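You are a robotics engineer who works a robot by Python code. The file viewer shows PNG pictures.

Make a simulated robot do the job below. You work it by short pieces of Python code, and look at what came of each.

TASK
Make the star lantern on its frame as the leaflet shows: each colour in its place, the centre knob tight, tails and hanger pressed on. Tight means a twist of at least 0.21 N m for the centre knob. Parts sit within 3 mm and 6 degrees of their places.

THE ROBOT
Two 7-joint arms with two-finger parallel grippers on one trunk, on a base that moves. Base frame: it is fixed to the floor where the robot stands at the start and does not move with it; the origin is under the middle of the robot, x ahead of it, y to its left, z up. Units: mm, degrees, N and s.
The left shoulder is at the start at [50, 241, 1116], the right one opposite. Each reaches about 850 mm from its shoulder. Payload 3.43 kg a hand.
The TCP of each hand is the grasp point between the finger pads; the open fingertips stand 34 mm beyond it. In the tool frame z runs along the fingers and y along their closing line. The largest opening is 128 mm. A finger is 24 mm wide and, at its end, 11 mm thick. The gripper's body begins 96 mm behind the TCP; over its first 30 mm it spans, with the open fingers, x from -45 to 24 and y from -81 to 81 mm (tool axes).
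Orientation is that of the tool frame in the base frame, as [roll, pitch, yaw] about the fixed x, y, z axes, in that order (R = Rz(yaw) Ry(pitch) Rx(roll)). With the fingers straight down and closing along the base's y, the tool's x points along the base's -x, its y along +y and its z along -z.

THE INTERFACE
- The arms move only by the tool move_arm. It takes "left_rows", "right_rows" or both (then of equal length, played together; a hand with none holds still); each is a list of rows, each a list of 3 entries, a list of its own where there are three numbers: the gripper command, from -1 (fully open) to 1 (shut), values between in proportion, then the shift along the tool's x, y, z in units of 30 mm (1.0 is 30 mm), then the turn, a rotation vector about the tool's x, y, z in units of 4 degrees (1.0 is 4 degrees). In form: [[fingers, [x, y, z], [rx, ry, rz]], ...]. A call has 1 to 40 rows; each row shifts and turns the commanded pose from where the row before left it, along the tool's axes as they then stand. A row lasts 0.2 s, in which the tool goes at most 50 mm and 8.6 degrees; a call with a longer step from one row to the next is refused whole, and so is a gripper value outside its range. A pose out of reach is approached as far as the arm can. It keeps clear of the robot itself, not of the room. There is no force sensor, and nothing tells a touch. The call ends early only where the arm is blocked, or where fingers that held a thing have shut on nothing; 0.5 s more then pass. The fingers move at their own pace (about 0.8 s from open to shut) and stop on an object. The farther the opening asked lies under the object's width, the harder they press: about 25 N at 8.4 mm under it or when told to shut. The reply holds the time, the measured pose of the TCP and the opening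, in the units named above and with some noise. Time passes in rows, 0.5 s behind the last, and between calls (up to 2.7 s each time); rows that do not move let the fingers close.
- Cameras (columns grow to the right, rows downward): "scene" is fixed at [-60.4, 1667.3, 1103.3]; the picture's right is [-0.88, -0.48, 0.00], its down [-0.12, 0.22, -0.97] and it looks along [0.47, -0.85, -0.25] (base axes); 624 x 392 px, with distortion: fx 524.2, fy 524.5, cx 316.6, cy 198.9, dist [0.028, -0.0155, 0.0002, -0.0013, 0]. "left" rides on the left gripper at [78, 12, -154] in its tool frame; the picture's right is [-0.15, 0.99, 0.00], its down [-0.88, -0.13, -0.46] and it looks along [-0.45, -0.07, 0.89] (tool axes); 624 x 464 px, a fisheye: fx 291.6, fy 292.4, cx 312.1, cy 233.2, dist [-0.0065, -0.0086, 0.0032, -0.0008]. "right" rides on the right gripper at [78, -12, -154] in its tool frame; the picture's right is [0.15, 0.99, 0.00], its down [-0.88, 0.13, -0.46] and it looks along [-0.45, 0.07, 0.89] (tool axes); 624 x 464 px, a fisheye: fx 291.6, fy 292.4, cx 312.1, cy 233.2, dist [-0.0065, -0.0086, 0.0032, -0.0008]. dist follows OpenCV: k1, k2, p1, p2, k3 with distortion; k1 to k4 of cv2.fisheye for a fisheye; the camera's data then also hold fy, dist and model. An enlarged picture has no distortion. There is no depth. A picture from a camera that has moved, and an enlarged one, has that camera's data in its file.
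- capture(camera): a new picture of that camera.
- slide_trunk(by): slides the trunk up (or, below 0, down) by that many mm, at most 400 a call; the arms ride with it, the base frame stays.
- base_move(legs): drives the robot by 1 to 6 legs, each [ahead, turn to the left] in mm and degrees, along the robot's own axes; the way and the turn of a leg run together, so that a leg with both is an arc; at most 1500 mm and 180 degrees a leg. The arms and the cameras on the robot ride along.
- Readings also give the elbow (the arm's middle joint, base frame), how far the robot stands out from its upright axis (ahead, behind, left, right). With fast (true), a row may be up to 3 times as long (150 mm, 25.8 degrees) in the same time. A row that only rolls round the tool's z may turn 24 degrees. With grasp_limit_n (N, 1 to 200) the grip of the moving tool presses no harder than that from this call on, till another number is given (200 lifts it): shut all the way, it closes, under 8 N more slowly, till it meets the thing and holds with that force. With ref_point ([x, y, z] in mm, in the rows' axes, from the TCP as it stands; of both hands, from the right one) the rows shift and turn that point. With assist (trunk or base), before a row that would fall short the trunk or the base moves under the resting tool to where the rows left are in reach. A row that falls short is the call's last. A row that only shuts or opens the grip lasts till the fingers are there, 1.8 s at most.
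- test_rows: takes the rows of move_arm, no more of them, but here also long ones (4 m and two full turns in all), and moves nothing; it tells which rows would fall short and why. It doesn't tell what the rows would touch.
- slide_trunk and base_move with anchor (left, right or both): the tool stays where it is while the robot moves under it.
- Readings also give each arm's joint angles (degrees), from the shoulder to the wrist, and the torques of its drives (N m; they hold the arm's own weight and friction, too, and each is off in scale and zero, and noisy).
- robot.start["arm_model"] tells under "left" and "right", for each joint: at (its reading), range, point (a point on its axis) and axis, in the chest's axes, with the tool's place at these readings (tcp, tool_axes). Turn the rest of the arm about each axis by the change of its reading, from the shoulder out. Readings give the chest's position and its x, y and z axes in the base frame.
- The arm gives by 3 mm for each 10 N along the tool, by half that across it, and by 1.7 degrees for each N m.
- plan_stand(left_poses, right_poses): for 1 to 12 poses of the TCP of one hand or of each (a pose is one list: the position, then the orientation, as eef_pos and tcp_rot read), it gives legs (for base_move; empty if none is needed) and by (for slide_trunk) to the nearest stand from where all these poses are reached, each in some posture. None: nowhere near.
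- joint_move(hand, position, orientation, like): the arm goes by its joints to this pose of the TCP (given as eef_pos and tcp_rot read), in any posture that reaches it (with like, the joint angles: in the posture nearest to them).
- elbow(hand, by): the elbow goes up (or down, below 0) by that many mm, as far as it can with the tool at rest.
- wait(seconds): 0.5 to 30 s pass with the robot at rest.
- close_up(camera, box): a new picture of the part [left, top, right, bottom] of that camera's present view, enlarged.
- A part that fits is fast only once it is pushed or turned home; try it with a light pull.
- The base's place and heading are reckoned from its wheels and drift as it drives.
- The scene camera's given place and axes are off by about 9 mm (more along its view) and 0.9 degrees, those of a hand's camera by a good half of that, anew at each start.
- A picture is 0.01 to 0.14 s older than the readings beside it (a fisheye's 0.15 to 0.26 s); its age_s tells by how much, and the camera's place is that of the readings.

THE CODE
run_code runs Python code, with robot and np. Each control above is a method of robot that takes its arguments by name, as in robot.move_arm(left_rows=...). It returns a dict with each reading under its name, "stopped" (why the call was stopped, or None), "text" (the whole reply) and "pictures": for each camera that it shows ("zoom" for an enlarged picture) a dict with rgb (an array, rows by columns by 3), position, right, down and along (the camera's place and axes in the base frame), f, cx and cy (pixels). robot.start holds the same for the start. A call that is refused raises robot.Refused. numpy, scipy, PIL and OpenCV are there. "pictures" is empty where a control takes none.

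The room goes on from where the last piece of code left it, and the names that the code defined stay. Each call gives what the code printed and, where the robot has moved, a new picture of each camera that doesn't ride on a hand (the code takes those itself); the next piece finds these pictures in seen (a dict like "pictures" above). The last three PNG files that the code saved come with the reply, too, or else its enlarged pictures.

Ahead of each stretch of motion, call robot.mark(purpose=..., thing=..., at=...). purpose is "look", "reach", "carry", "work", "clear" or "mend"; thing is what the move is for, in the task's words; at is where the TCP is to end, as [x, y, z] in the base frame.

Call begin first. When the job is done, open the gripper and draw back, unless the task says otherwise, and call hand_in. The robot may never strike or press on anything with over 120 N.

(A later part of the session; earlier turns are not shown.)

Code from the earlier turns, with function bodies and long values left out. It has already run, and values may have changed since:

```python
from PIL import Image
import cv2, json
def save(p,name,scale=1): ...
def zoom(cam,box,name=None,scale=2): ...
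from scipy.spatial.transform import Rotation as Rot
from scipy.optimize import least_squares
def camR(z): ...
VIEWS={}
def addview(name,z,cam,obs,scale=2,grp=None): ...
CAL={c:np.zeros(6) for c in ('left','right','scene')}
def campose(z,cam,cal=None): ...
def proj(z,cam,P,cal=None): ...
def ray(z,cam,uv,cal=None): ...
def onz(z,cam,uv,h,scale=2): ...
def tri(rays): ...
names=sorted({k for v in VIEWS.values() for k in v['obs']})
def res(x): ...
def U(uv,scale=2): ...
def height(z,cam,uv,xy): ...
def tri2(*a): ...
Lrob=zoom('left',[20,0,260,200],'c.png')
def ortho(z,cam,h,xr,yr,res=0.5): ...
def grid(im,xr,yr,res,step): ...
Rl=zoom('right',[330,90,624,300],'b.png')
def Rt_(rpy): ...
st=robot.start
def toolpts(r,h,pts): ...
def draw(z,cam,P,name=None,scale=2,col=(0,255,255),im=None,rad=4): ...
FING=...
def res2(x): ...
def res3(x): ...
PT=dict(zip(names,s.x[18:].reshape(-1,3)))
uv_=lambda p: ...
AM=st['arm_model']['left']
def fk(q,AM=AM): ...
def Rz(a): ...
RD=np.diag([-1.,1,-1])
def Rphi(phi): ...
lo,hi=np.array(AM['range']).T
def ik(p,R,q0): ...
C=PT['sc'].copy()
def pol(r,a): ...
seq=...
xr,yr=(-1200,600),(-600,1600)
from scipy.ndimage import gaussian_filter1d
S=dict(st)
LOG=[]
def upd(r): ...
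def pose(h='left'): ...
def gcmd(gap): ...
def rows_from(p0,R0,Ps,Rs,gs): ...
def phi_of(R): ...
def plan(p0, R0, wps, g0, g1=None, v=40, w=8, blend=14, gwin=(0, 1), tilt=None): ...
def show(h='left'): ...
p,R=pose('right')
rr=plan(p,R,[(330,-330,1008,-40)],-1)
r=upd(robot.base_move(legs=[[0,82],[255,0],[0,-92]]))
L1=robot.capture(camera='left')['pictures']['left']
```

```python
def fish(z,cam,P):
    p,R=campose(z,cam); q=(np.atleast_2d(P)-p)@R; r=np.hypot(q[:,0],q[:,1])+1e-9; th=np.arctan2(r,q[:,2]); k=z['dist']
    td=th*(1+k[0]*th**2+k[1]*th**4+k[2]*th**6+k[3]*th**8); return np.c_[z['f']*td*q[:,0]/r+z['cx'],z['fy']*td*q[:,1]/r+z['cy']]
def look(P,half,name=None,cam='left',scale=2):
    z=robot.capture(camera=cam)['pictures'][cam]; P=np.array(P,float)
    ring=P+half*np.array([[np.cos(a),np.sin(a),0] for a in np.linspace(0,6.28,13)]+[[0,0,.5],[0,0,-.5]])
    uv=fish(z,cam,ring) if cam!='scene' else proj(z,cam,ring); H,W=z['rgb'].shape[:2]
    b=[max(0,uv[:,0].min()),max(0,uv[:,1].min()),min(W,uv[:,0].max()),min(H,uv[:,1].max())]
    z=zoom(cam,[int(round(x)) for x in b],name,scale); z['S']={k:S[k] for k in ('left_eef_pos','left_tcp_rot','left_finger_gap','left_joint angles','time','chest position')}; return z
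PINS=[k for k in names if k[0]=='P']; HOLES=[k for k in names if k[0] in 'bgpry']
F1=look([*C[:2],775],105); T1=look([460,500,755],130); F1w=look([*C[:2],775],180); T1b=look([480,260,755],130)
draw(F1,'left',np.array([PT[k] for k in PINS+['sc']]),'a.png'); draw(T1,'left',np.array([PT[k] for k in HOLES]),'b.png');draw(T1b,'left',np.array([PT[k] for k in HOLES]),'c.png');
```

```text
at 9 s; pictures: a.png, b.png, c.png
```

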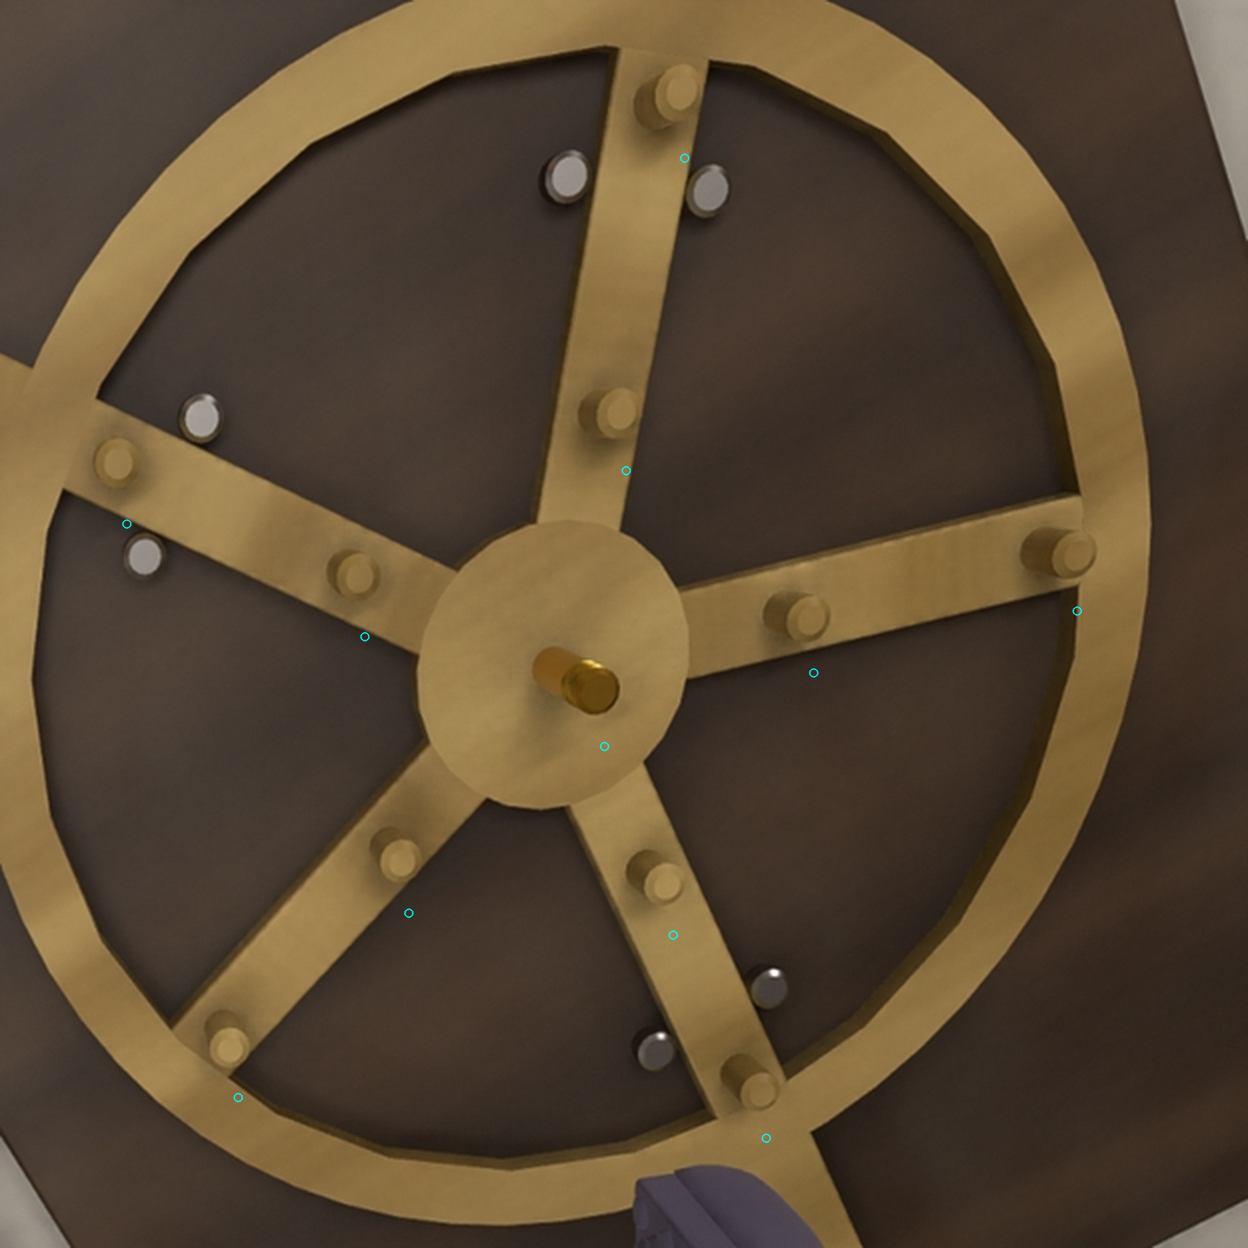

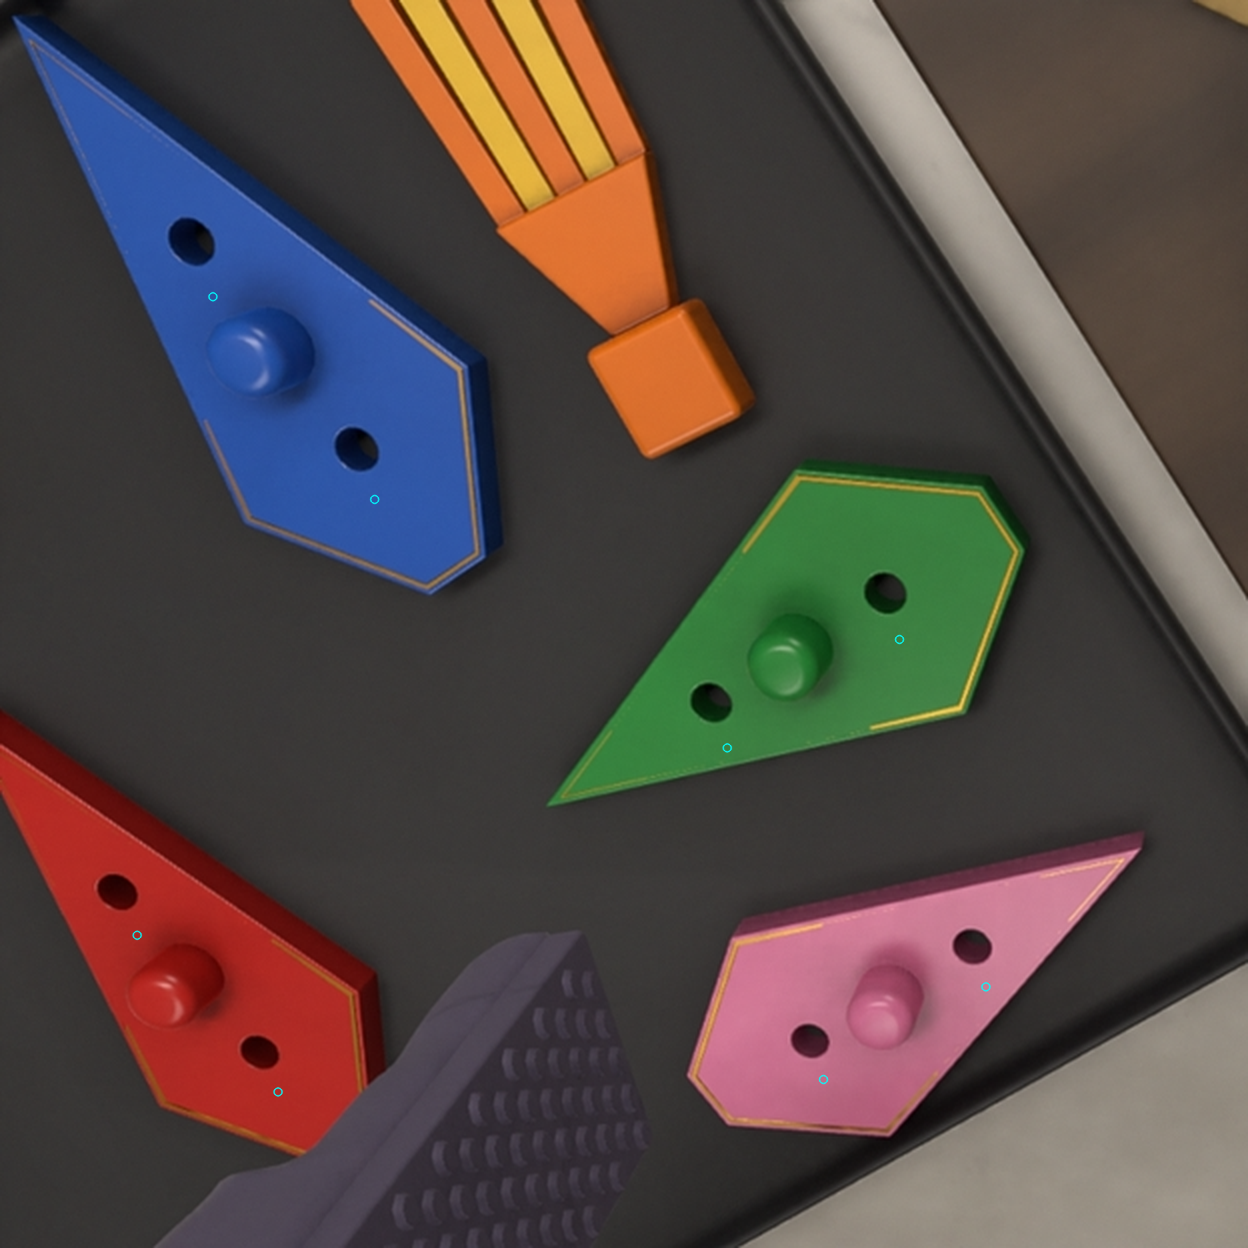

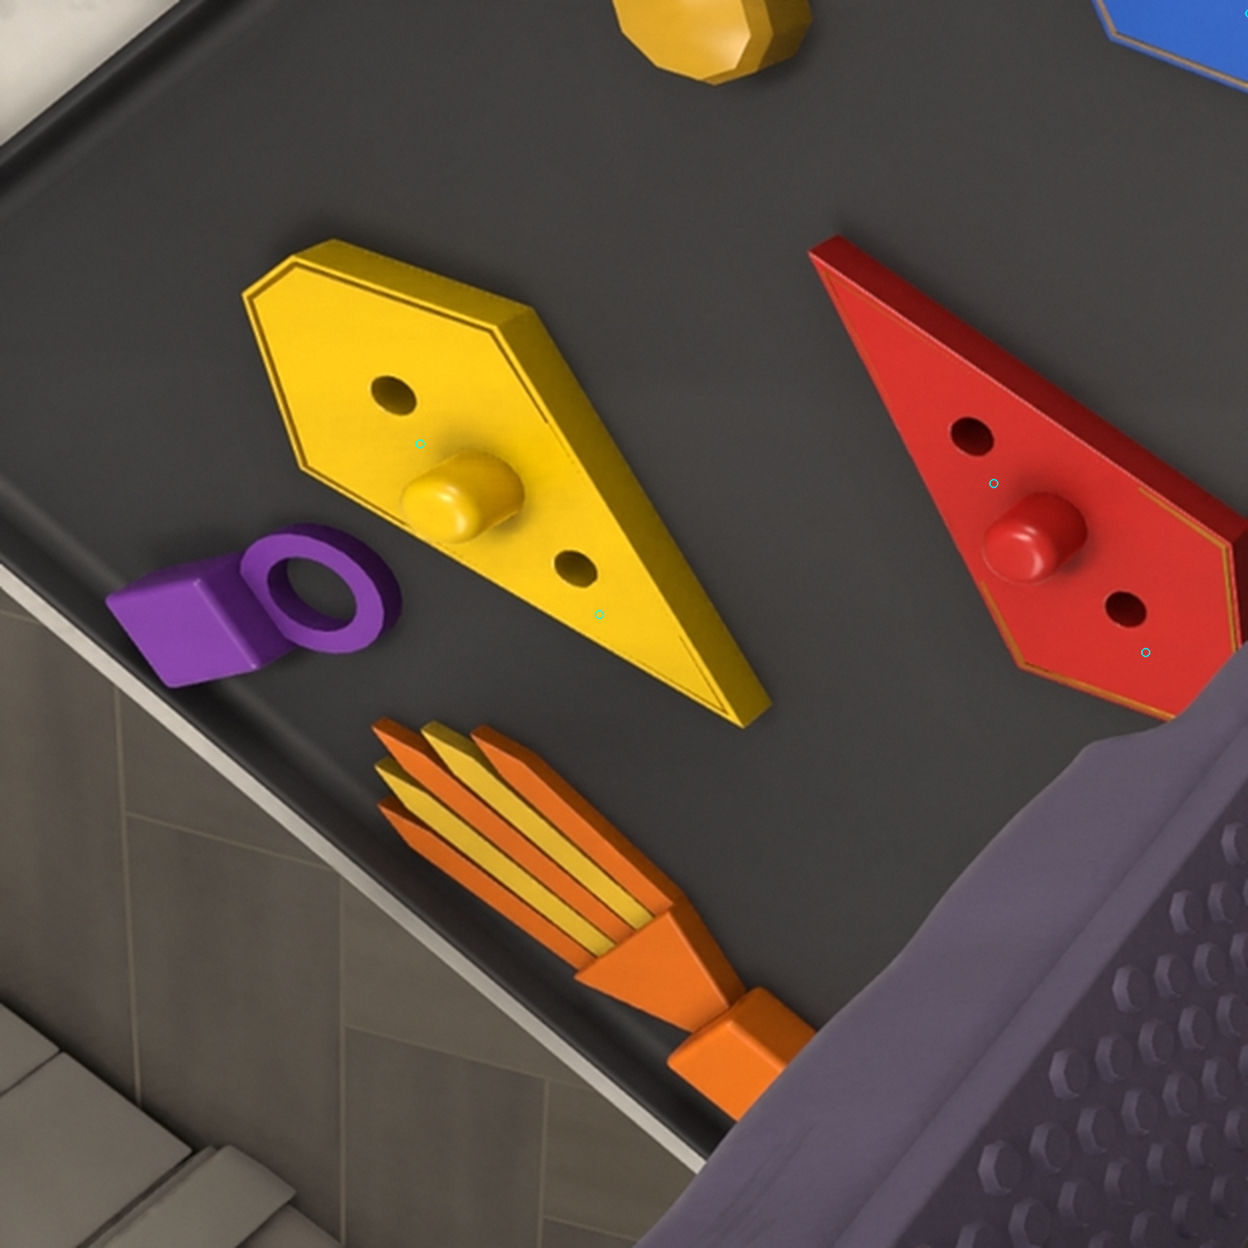

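```python
p,R=pose(); print((L1['position']-p)@R); print((R.T@camR(L1))*100)
addview('F1',F1,'left',dict(Pgo=(677,92),Pgi=(618,411),Pbo=(116,462),Pbi=(356,577),Pyi=(807,618),Pyo=(1075,552),Ppi=(400,861),Ppo=(229,1047),Pri=(664,884),Pro=(759,1091),sc=(597,690)),grp='L1')
addview('T1',T1,'left',dict(bo=(191,242),bi=(356,449),go=(711,702),gi=(885,593),ro=(117,892),ri=(259,1052),pi=(810,1041),po=(972,946)),grp='L1')
addview('T1b',T1b,'left',dict(yi=(393,395),yo=(576,568),ro=(972,436),ri=(1126,609)),grp='L1')
OLD={'L0','R0','S'}
GE={}; OD=np.array([-11.,0,0]); FR=np.array([442,766,12.3,44,92,777.5])
PA=dict(r=0,y=72,g=144,b=216,p=288)
def fpin(k,FR):
    a=np.radians(FR[2]+PA[k[1]]); r=FR[3] if k[2]=='i' else FR[4]; return np.array([FR[0]+r*np.cos(a),FR[1]+r*np.sin(a),FR[5]])
def gpose(z,cam,grp,cal,ge,od):
    p,R=campose(z,cam,cal)
    if grp in ge:
        e=ge[grp]; Q=Rot.from_rotvec(np.radians(e[3:])).as_matrix(); R=Q@R; p=p+e[:3]
    if grp in OLD:
        Q=Rz(od[2]); c=np.array([450,600,0]); p=Q@(p-c)+c+[od[0],od[1],0]; R=Q@R
    return p,R
def prj(z,p,R,P):
    q=(np.atleast_2d(P)-p)@R; return np.c_[z['f']*q[:,0]/q[:,2]+z['cx'],z['f']*q[:,1]/q[:,2]+z['cy']]
def BA(verbose=True):
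    global OD,FR,PT,GE
    grps=sorted({v['grp'] for v in VIEWS.values()}-{'S'})
    free=sorted({k for v in VIEWS.values() for k in v['obs'] if k[0]!='P'})
    def unpack(x):
        cal={c:x[6*i:6*i+6] for i,c in enumerate(('left','right','scene'))}; od=x[18:21]; fr=x[21:27]
        ge={g:x[27+6*i:33+6*i] for i,g in enumerate(grps)}; P=dict(zip(free,x[27+6*len(grps):].reshape(-1,3)))
        for k in PINS: P[k]=fpin(k,fr)
        return cal,od,fr,ge,P
    def f(x,rep=False):
        cal,od,fr,ge,P=unpack(x); r=[]
        for n,v in VIEWS.items():
            ks=list(v['obs']); p,R=gpose(v['z'],v['cam'],v['grp'],cal,ge,od)
            e=(prj(v['z'],p,R,np.array([P[k] for k in ks]))-np.array([v['obs'][k] for k in ks])); r+=list(e.ravel()/v.get('sg',0.5))
            if rep: print(n,'rms %.2f'%np.sqrt((e**2).mean()),end='; ')
        for z,cam,h,Q,uv,sg in FING[:2]:
            r+=list(((proj(z,cam,toolpts(st,h,Q),cal)-np.array([U(u) for u in uv]))/3.).ravel())
        for z,cam,h,Q,uv,sg in FING[2:]:
            r+=list(((proj(z,cam,toolpts(st,h,Q),cal)-np.array([U(u) for u in uv]))/3.).ravel())
        r+=list(cal['left']/[5,5,5,.5,.5,.5])+list(cal['right']/[5,5,5,.5,.5,.5])+list(cal['scene']/[9,9,12,.9,.9,.9])
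        for g in grps: r+=list(ge[g]/[.6,.6,.6,.12,.12,.12])
        for g in (HOLES,['sA','sB','sC','sD']):
            zz=np.array([P[k][2] for k in g]); r+=list((zz-zz.mean())/0.1)
        r+=list((P['sc'][:2]-fr[:2])/0.05)
        return np.array(r)
    x0=np.r_[CAL['left'],CAL['right'],CAL['scene'],OD,FR,np.array([GE.get(g,np.zeros(6)) for g in grps]).ravel(),np.array([PT[k] for k in free]).ravel()]
    s=least_squares(f,x0,x_scale='jac',loss='soft_l1',f_scale=2.5); cal,OD,FR,GE,P=unpack(s.x); CAL.update(cal); PT.update(P)
    if verbose:
        f(s.x,True); sd=np.sqrt(np.diag(np.linalg.inv(s.jac.T@s.jac)))
        print('\ncost',s.cost,'left',CAL['left'],sd[:6],'OD',OD,'\nFR',FR,sd[21:27],'sc',PT['sc'])
        for g in grps: print(g,GE[g])
        for c in 'gyrpb':
            d=PT[c+'o']-PT[c+'i']; print(c,(PT[c+'o']+PT[c+'i'])/2,'%.2f %.2f'%(np.linalg.norm(d),np.degrees(np.arctan2(d[1],d[0]))))
BA()
```

```text
[  77.86   11.1  -155.13]
[[-14.98 -87.95 -45.16]
 [ 98.87 -13.32  -6.86]
 [  0.02 -45.68  88.96]]
Zt1 rms 0.22; Zt2 rms 0.12; Rt rms 0.29; St1 rms 0.19; Zf rms 0.46; Sf rms 0.39; F1 rms 0.35; T1 rms 0.12; T1b rms 0.15; 
cost 42.49285337190023 left [ 4.62 -4.87 -5.57 -0.35  0.5   0.47] [0.65 0.64 0.86 0.13 0.12 0.14] OD [-9.76  1.94 -0.12] 
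FR [443.48 766.05  12.52  43.92  91.67 778.44] [1.13 1.04 0.2  0.15 0.28 0.93] sc [443.48 766.08 799.  ]
L0 [ 0.12 -0.28  0.11 -0.01 -0.01 -0.03]
L1 [ 0.   -0.    0.43 -0.03 -0.07 -0.  ]
R0 [ 0.1   0.29  0.32  0.06 -0.04  0.01]
g [452.03 532.57 755.79] 47.87 -77.79
y [429.44 253.07 755.77] 47.95 12.48
r [477.38 362.88 755.76] 47.84 -169.39
p [535.99 517.46 755.76] 48.03 102.47
b [359.73 457.87 755.76] 47.70 -167.70
at 9 s; pictures: none, as the robot has not moved
```

```python
def mid(c): return (PT[c+'o']+PT[c+'i'])/2
def ang(c): d=PT[c+'o']-PT[c+'i']; return np.degrees(np.arctan2(d[1],d[0]))
wrap=lambda a:(a+180)%360-180
p,R=pose(); g=mid('g'); dphi=wrap(ang('g')-180-phi_of(R))
lr=plan(p,R,[(g[0],g[1],880,dphi),(g[0],g[1],832,dphi)],gcmd(36))
pr,Rr=pose('right'); tr=Rz(-10)@[330,-330,1008]+[29,252,0]
for v in np.arange(40,10,-.5):
    rr=plan(pr,Rr,[(*tr,-40)],-1,v=v)
    if len(rr)>=len(lr): break
print(len(lr),len(rr),dphi)
t=robot.test_rows(left_rows=lr,right_rows=rr); print(t['text'])
if 'every row' in t['text']:
    robot.mark(purpose='reach',thing='green point',at=[g[0],g[1],792])
    upd(robot.move_arm(left_rows=lr,right_rows=rr)); show(); show('right')
    L2=robot.capture(camera='left')['pictures']['left']; save(L2,'l.png',2)
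    p,R=pose(); print((L2['position']-p)@R); print((R.T@camR(L2))*100)
    G2=look(g,60); draw(G2,'left',np.array([PT[k] for k in HOLES]),'b.png')
```

```text
17 17 112.01334758274567
every row is in reach
t 12.9 stop None [452.  533.2 832. ] [179.9, 0.2, -77.7] phi 102.3 gap 35.9 
 q [-35.3, 133.1, 6.6, 119.6, 109.5, -44.5, 150.0] tq [8.25, 4.27, 3.87, -1.48, -0.15, 0.12, -0.21] elbow [294.3, 677.5, 1281.1] chest [28.8, 252.4, 1114.8] [28.9, 254.7, -10.0]
t 12.9 stop None [ 295.4 -129.6 1007.1] [179.8, 0.0, 130.3] phi -49.7 gap 127.9 
 q [102.6, 76.7, -76.9, 124.5, -72.5, 108.8, -89.1] tq [4.93, -0.66, 4.94, -2.29, -0.03, 0.11, 0.14] elbow [68.7, -300.5, 1141.5] chest [28.8, 252.4, 1114.8] [28.9, 254.7, -10.0]
[  78.36   11.13 -155.26]
[[-14.91 -88.07 -44.97]
 [ 98.88 -13.2   -6.94]
 [  0.17 -45.5   89.05]]
at 13 s; pictures: scene, l.png, b.png
```

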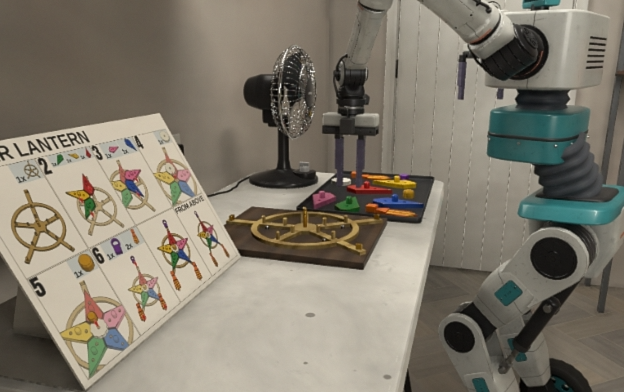

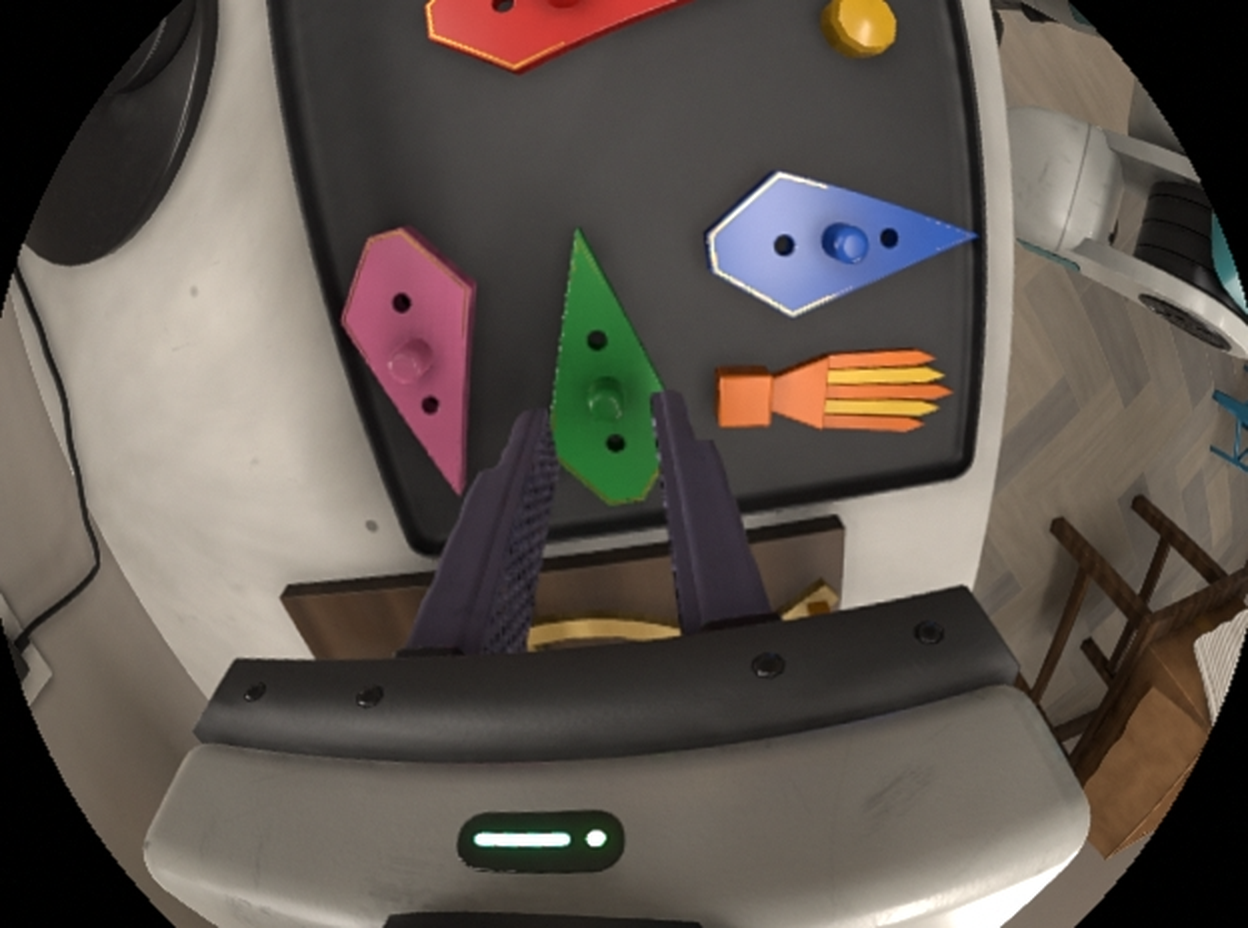

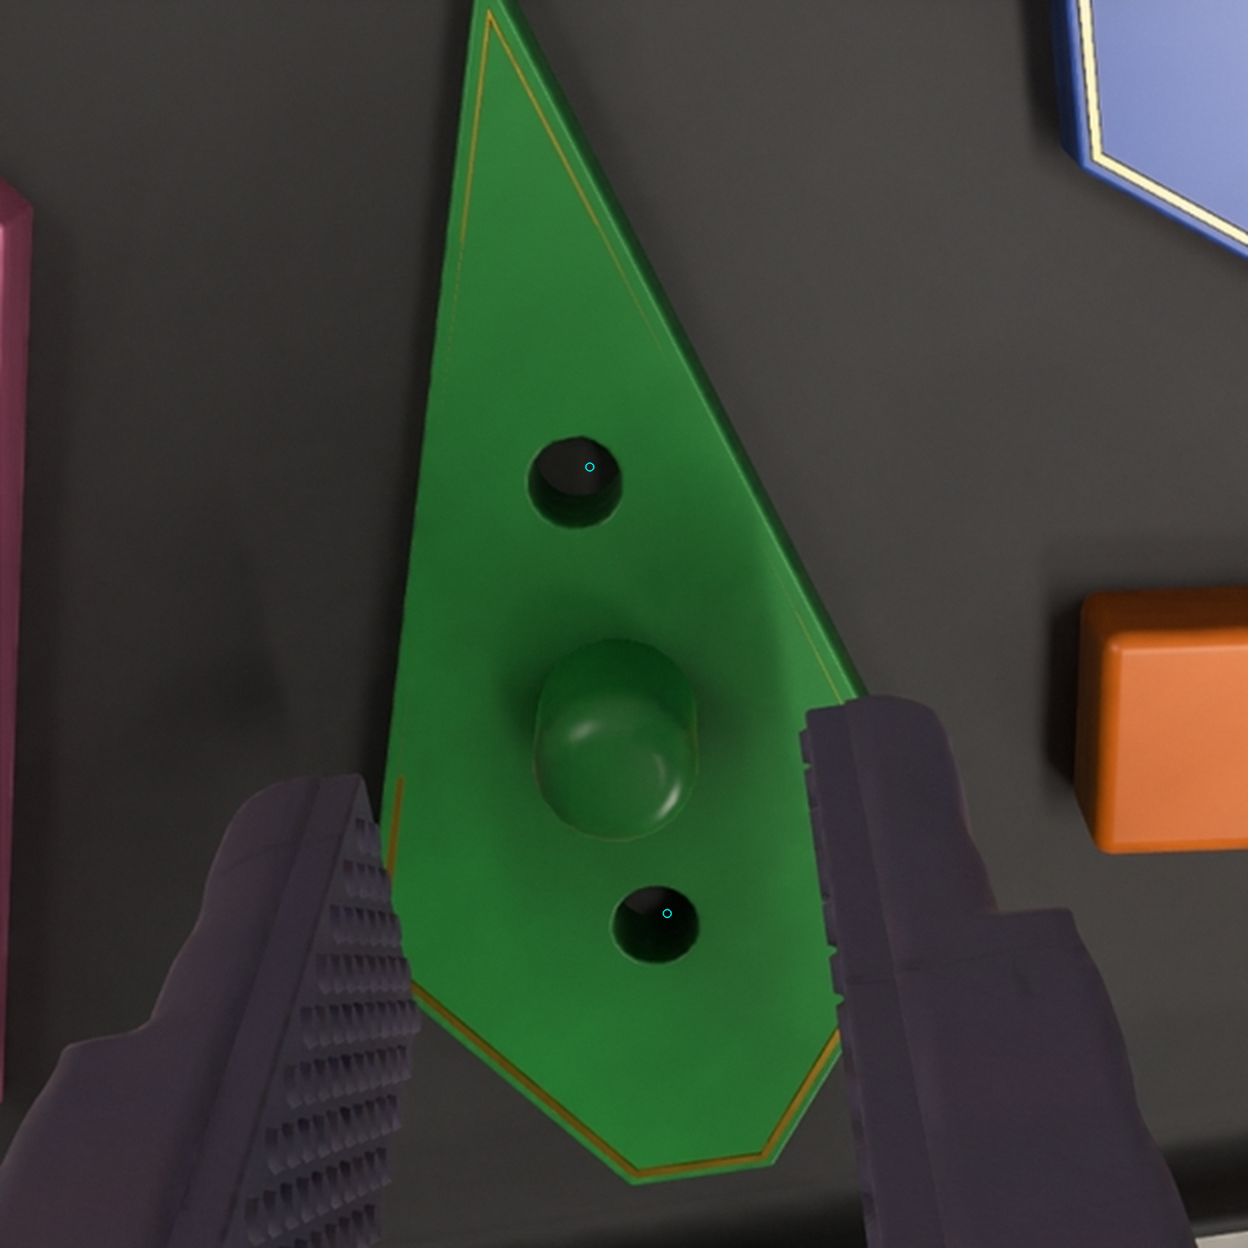

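```python
from scipy.ndimage import map_coordinates
def find_hole(z,P,cam='left',rmm=4.6,search=3.0):
    g=np.asarray(z['rgb']).astype(float).max(2); c=proj(z,cam,P)[0]
    rp=np.linalg.norm(proj(z,cam,P+np.array([[rmm,0,0],[0,rmm,0]]))-c,axis=1).mean()
    H,W=g.shape
    if not(rp*1.7<c[0]<W-rp*1.7 and rp*1.7<c[1]<H-rp*1.7): return None
    gs=cv2.GaussianBlur(g,(0,0),0.7)
    for it in range(3):
        pts=[]
        for a in np.linspace(0,2*np.pi,48,endpoint=False):
            t=np.arange(0,rp*(2.2 if it==0 else 1.6),0.1); d=np.array([np.cos(a),np.sin(a)])
            v=map_coordinates(gs,[c[1]+t*d[1],c[0]+t*d[0]],order=1,mode='nearest'); dv=gaussian_filter1d(v,6,order=1)
            dv[t<rp*(0.1 if it==0 else 0.55)]=0
            pts.append(c+t[np.argmax(dv)]*d)
        pts=np.array(pts,np.float32); keep=np.ones(len(pts),bool)
        for _ in range(4):
            (cx,cy),(A,B),th=cv2.fitEllipse(pts[keep]); q=(pts-[cx,cy])@Rz(th)[:2,:2]; e=(np.hypot(q[:,0]/(A/2),q[:,1]/(B/2))-1)*rp
            keep=np.abs(e)<max(0.4,2*np.median(np.abs(e)))
        c=np.array([cx,cy])
    return c,float(np.sqrt((e[keep]**2).mean())),int(keep.sum()),(A+B)/4/rp*rmm
def autoview(name,z,grp,keys):
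    obs={}
    for k in keys:
        h=find_hole(z,PT[k])
        if h and h[1]<0.35 and h[2]>30 and 4<h[3]<5.4: obs[k]=tuple(h[0])
        if h: print(k,h[0],'%.2f %d %.2f'%h[1:],'ok' if k in obs else 'REJ',end=' | ')
    print()
    if obs: VIEWS[name]=dict(z=z,cam='left',grp=grp,obs=obs)
autoview('G2',G2,'L2',['go','gi'])
for c in 'bpr':
    autoview('G2'+c,look(mid(c),50),'L2',[c+'o',c+'i'])
autoview('T1',T1,'L1',HOLES); autoview('T1b',T1b,'L1',HOLES)
BA()
TL2=look([370,530,752],70)
def toolpose(z,grp=None):
    R=camR(z); p=np.array(z['position'],float)
    if grp: R=Rot.from_rotvec(np.radians(GE[grp][3:])).as_matrix()@R; p=p+GE[grp][:3]
    Rt=R@RCT.T; return p-Rt@PCT,Rt
RCT=camR(dict(right=[-.148,.989,0],down=[-.8803,-.1318,-.4558],along=[-.4507,-.0675,.8901])); PCT=np.array([77.8,11.7,-154.4])
def toS(P):
    c=np.array([450,600,0]); return (np.atleast_2d(P)-c-[OD[0],OD[1],0])@Rz(OD[2])+c
def fromS(P):
    c=np.array([450,600,0]); return (np.atleast_2d(P)-c)@Rz(OD[2]).T+c+[OD[0],OD[1],0]
def tipsat(gap): return np.array([[x,y*s,34] for x in (12,-12) for y in (gap/2,gap/2+11) for s in (1,-1)])
tp,tR=toolpose(G2,'L2'); print(toolpose(G2)[0],tp,toolpose(L1)[0])
z=look(toS(mid('g')+[0,0,25])[0],55,cam='scene'); draw(z,'scene',toS(np.r_[tp+tipsat(36)@tR.T,[PT['gi'],PT['go']]]),'a.png')
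draw(G2,'left',toolpose(G2)[0]+tipsat(36)@toolpose(G2)[1].T,'b.png');
```

```text
go [287.26 240.85] 0.15 45 4.49 ok | gi [327.58 461.89] 0.14 48 4.49 ok | 
bo [391.77 350.97] 0.15 41 4.50 ok | bi [144.58 393.1 ] 0.19 39 4.66 ok | 
po [373.56 495.71] 0.14 43 4.46 ok | pi [282.07 230.07] 0.16 46 4.43 ok | 
ro [447.81 111.05] 0.16 34 4.49 ok | ri [154.29 162.45] 0.16 38 4.49 ok | 
bi [177.97 224.2 ] 0.10 48 4.44 ok | bo [ 95.38 120.34] 0.13 48 4.45 ok | gi [442.32 296.13] 0.10 48 4.48 ok | go [355.23 350.9 ] 0.11 48 4.46 ok | pi [404.56 520.02] 0.07 48 4.48 ok | po [485.7  472.92] 0.07 48 4.49 ok | ri [129.49 525.69] 0.09 48 4.40 ok | ro [ 58.32 445.54] 0.12 48 4.39 ok | 
ri [562.49 304.25] 0.10 48 4.40 ok | ro [485.71 217.85] 0.11 48 4.40 ok | yi [196.44 197.27] 0.09 48 4.42 ok | yo [287.46 283.89] 0.11 48 4.41 ok | 
Zt1 rms 0.22; Zt2 rms 0.15; Rt rms 0.30; St1 rms 0.20; Zf rms 0.47; Sf rms 0.39; F1 rms 0.35; T1 rms 0.09; T1b rms 0.08; G2 rms 0.06; G2b rms 0.12; G2p rms 0.07; G2r rms 0.10; 
cost 46.227644979212826 left [ 5.1  -4.9  -6.22 -0.34  0.49  0.42] [0.59 0.52 0.71 0.1  0.11 0.13] OD [-9.19  2.48  0.1 ] 
FR [443.2  767.66  12.77  44.    91.82 778.1 ] [0.85 0.73 0.18 0.12 0.22 0.77] sc [443.2  767.68 798.69]
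L0 [ 0.16 -0.25 -0.1   0.02 -0.   -0.03]
L1 [ 0.21  0.35  0.28  0.02 -0.07  0.21]
L2 [-0.21 -0.35  0.38 -0.    0.01 -0.13]
R0 [ 0.11  0.27  0.34  0.06 -0.04  0.01]
g [452.78 533.84 755.39] 47.97 -77.54
y [431.35 253.87 755.38] 47.97 12.57
r [478.87 364.07 755.37] 48.00 -169.15
p [536.82 519.12 755.38] 48.00 102.61
b [360.63 458.72 755.37] 47.95 -167.44
[453.04 532.66 832.78] [452.98 532.32 833.16] [ 442.16  650.   1059.82]
at 13 s; pictures: a.png, b.png
```

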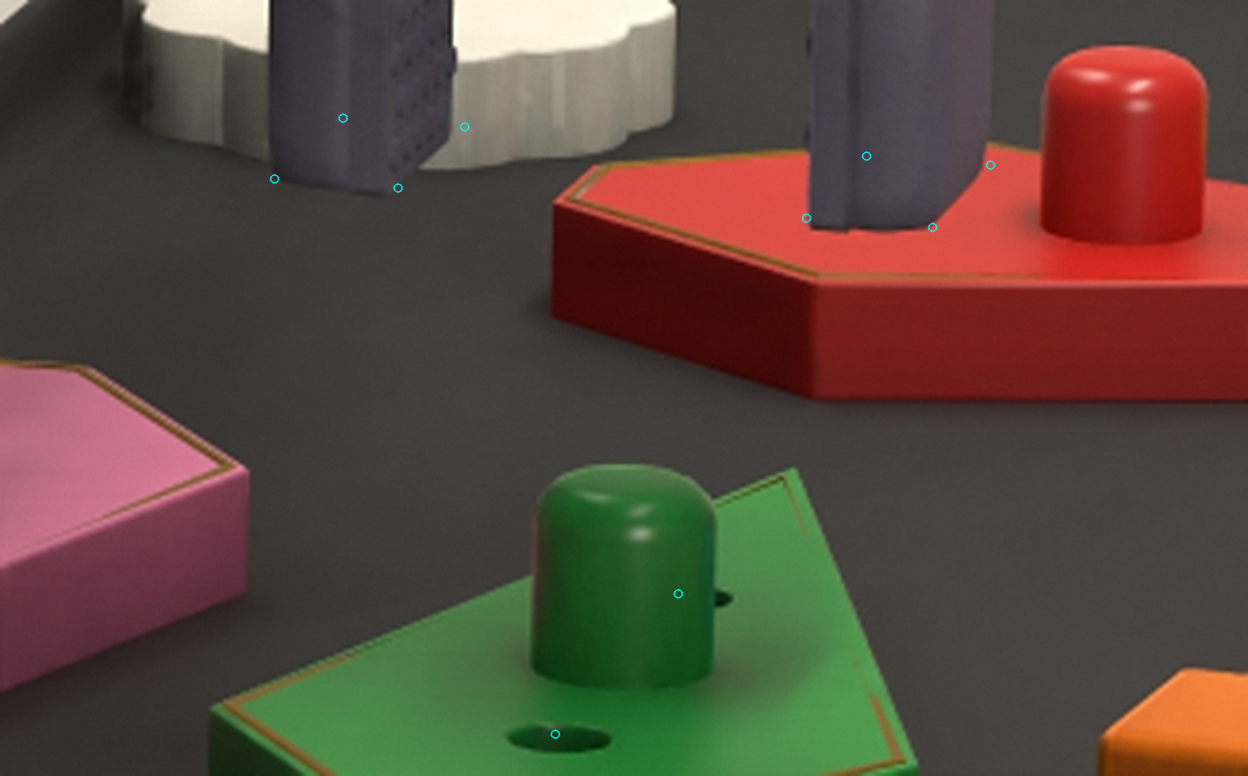

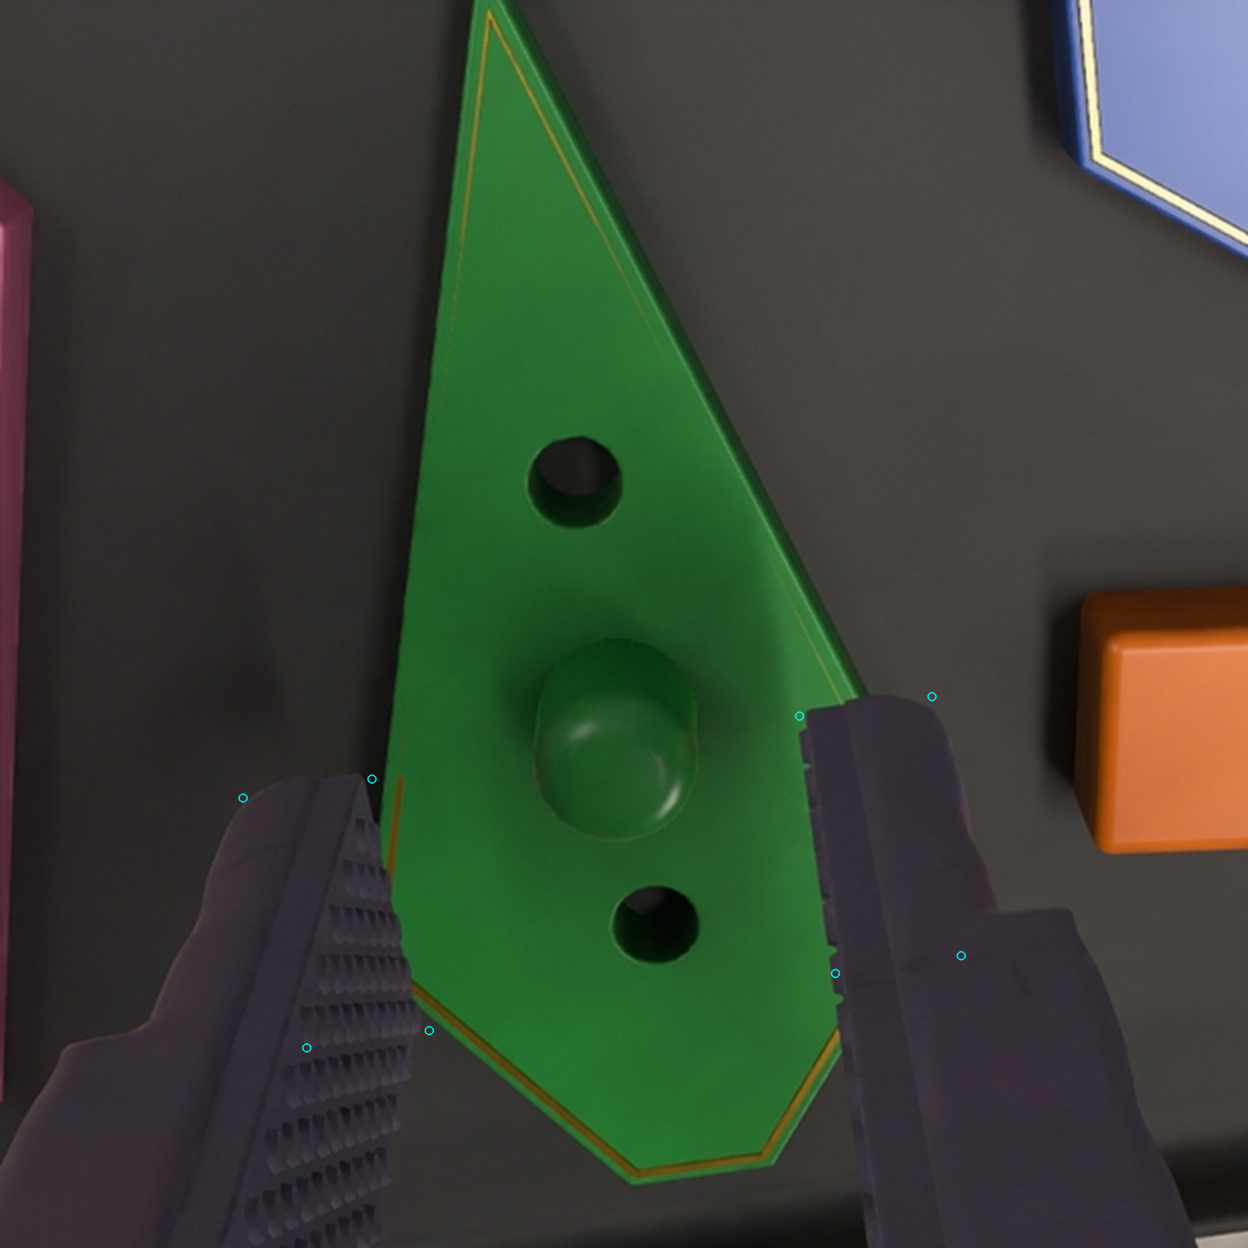

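```python
GRIP=gcmd(36); HIST=[]
def camnow(): return robot.capture(camera='left')['pictures']['left']
def run(rows,**kw):
    global GRIP
    t=robot.test_rows(left_rows=rows)
    if 'every row is in reach' not in t['text']: raise RuntimeError(t['text'])
    r=upd(robot.move_arm(left_rows=rows,**kw)); GRIP=rows[-1][0]; show()
    tp,tR=toolpose(camnow()); print(' cam-tool',tp,'phi %.2f'%phi_of(tR),'tilt',np.degrees(Rot.from_matrix(tR@Rphi(phi_of(tR)).T).as_rotvec())); HIST.append((tp,tR,pose(),S['left_joint angles'],S['chest position']))
    if r['stopped']: raise RuntimeError(r['text'])
    return r
def hold(g,n=1): return [[float(g),[0,0,0],[0,0,0]] for _ in range(n)]
ZP=755.4
g=mid('g'); p,R=toolpose(G2,'L2')
robot.mark(purpose='reach',thing='green point',at=[g[0],g[1],ZP+36])
run(plan(p,R,[(g[0],g[1],ZP+36.2,wrap(ang('g')-180-phi_of(R)))],GRIP,v=20)+hold(GRIP)+hold(1))
G3=look(g,60,'a.png')
for k in ('go','gi'):
    h=find_hole(G3,PT[k]); print(h,onz(G3,'left',h[0],ZP,1),PT[k])
z=look(toS(mid('g')+[0,0,10])[0],55,'b.png',cam='scene')
xr,yr=(270,630),(590,950)
Image.fromarray(ortho(F1w,'left',762.1,xr,yr,0.3)).save('c.png')
```

```text
t 14.7 stop None [452.4 534.2 790.8] [179.9, -0.3, -77.5] phi 102.5 gap 14.7 
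 q [-43.0, 134.8, 5.9, 117.9, 105.7, -37.2, 152.9] tq [8.03, 3.84, 3.88, -1.78, -0.03, 0.05, -0.19] elbow [318.2, 667.2, 1260.8] chest [28.9, 251.1, 1114.7] [28.9, 254.7, -10.0]
 cam-tool [451.56 535.28 790.94] phi 102.68 tilt [-0.26 -0.12  0.  ]
(array([300.5 , 243.24]), 0.19068301721352754, 41, np.float64(4.521538133621286)) [457.11 511.3  755.4 ] [457.96 510.42 755.4 ]
(array([338.26, 458.54]), 0.2263309337632859, 30, np.float64(4.245932189266348)) [446.96 558.   755.4 ] [447.61 557.26 755.39]
at 15 s; pictures: scene, a.png, b.png, c.png
```

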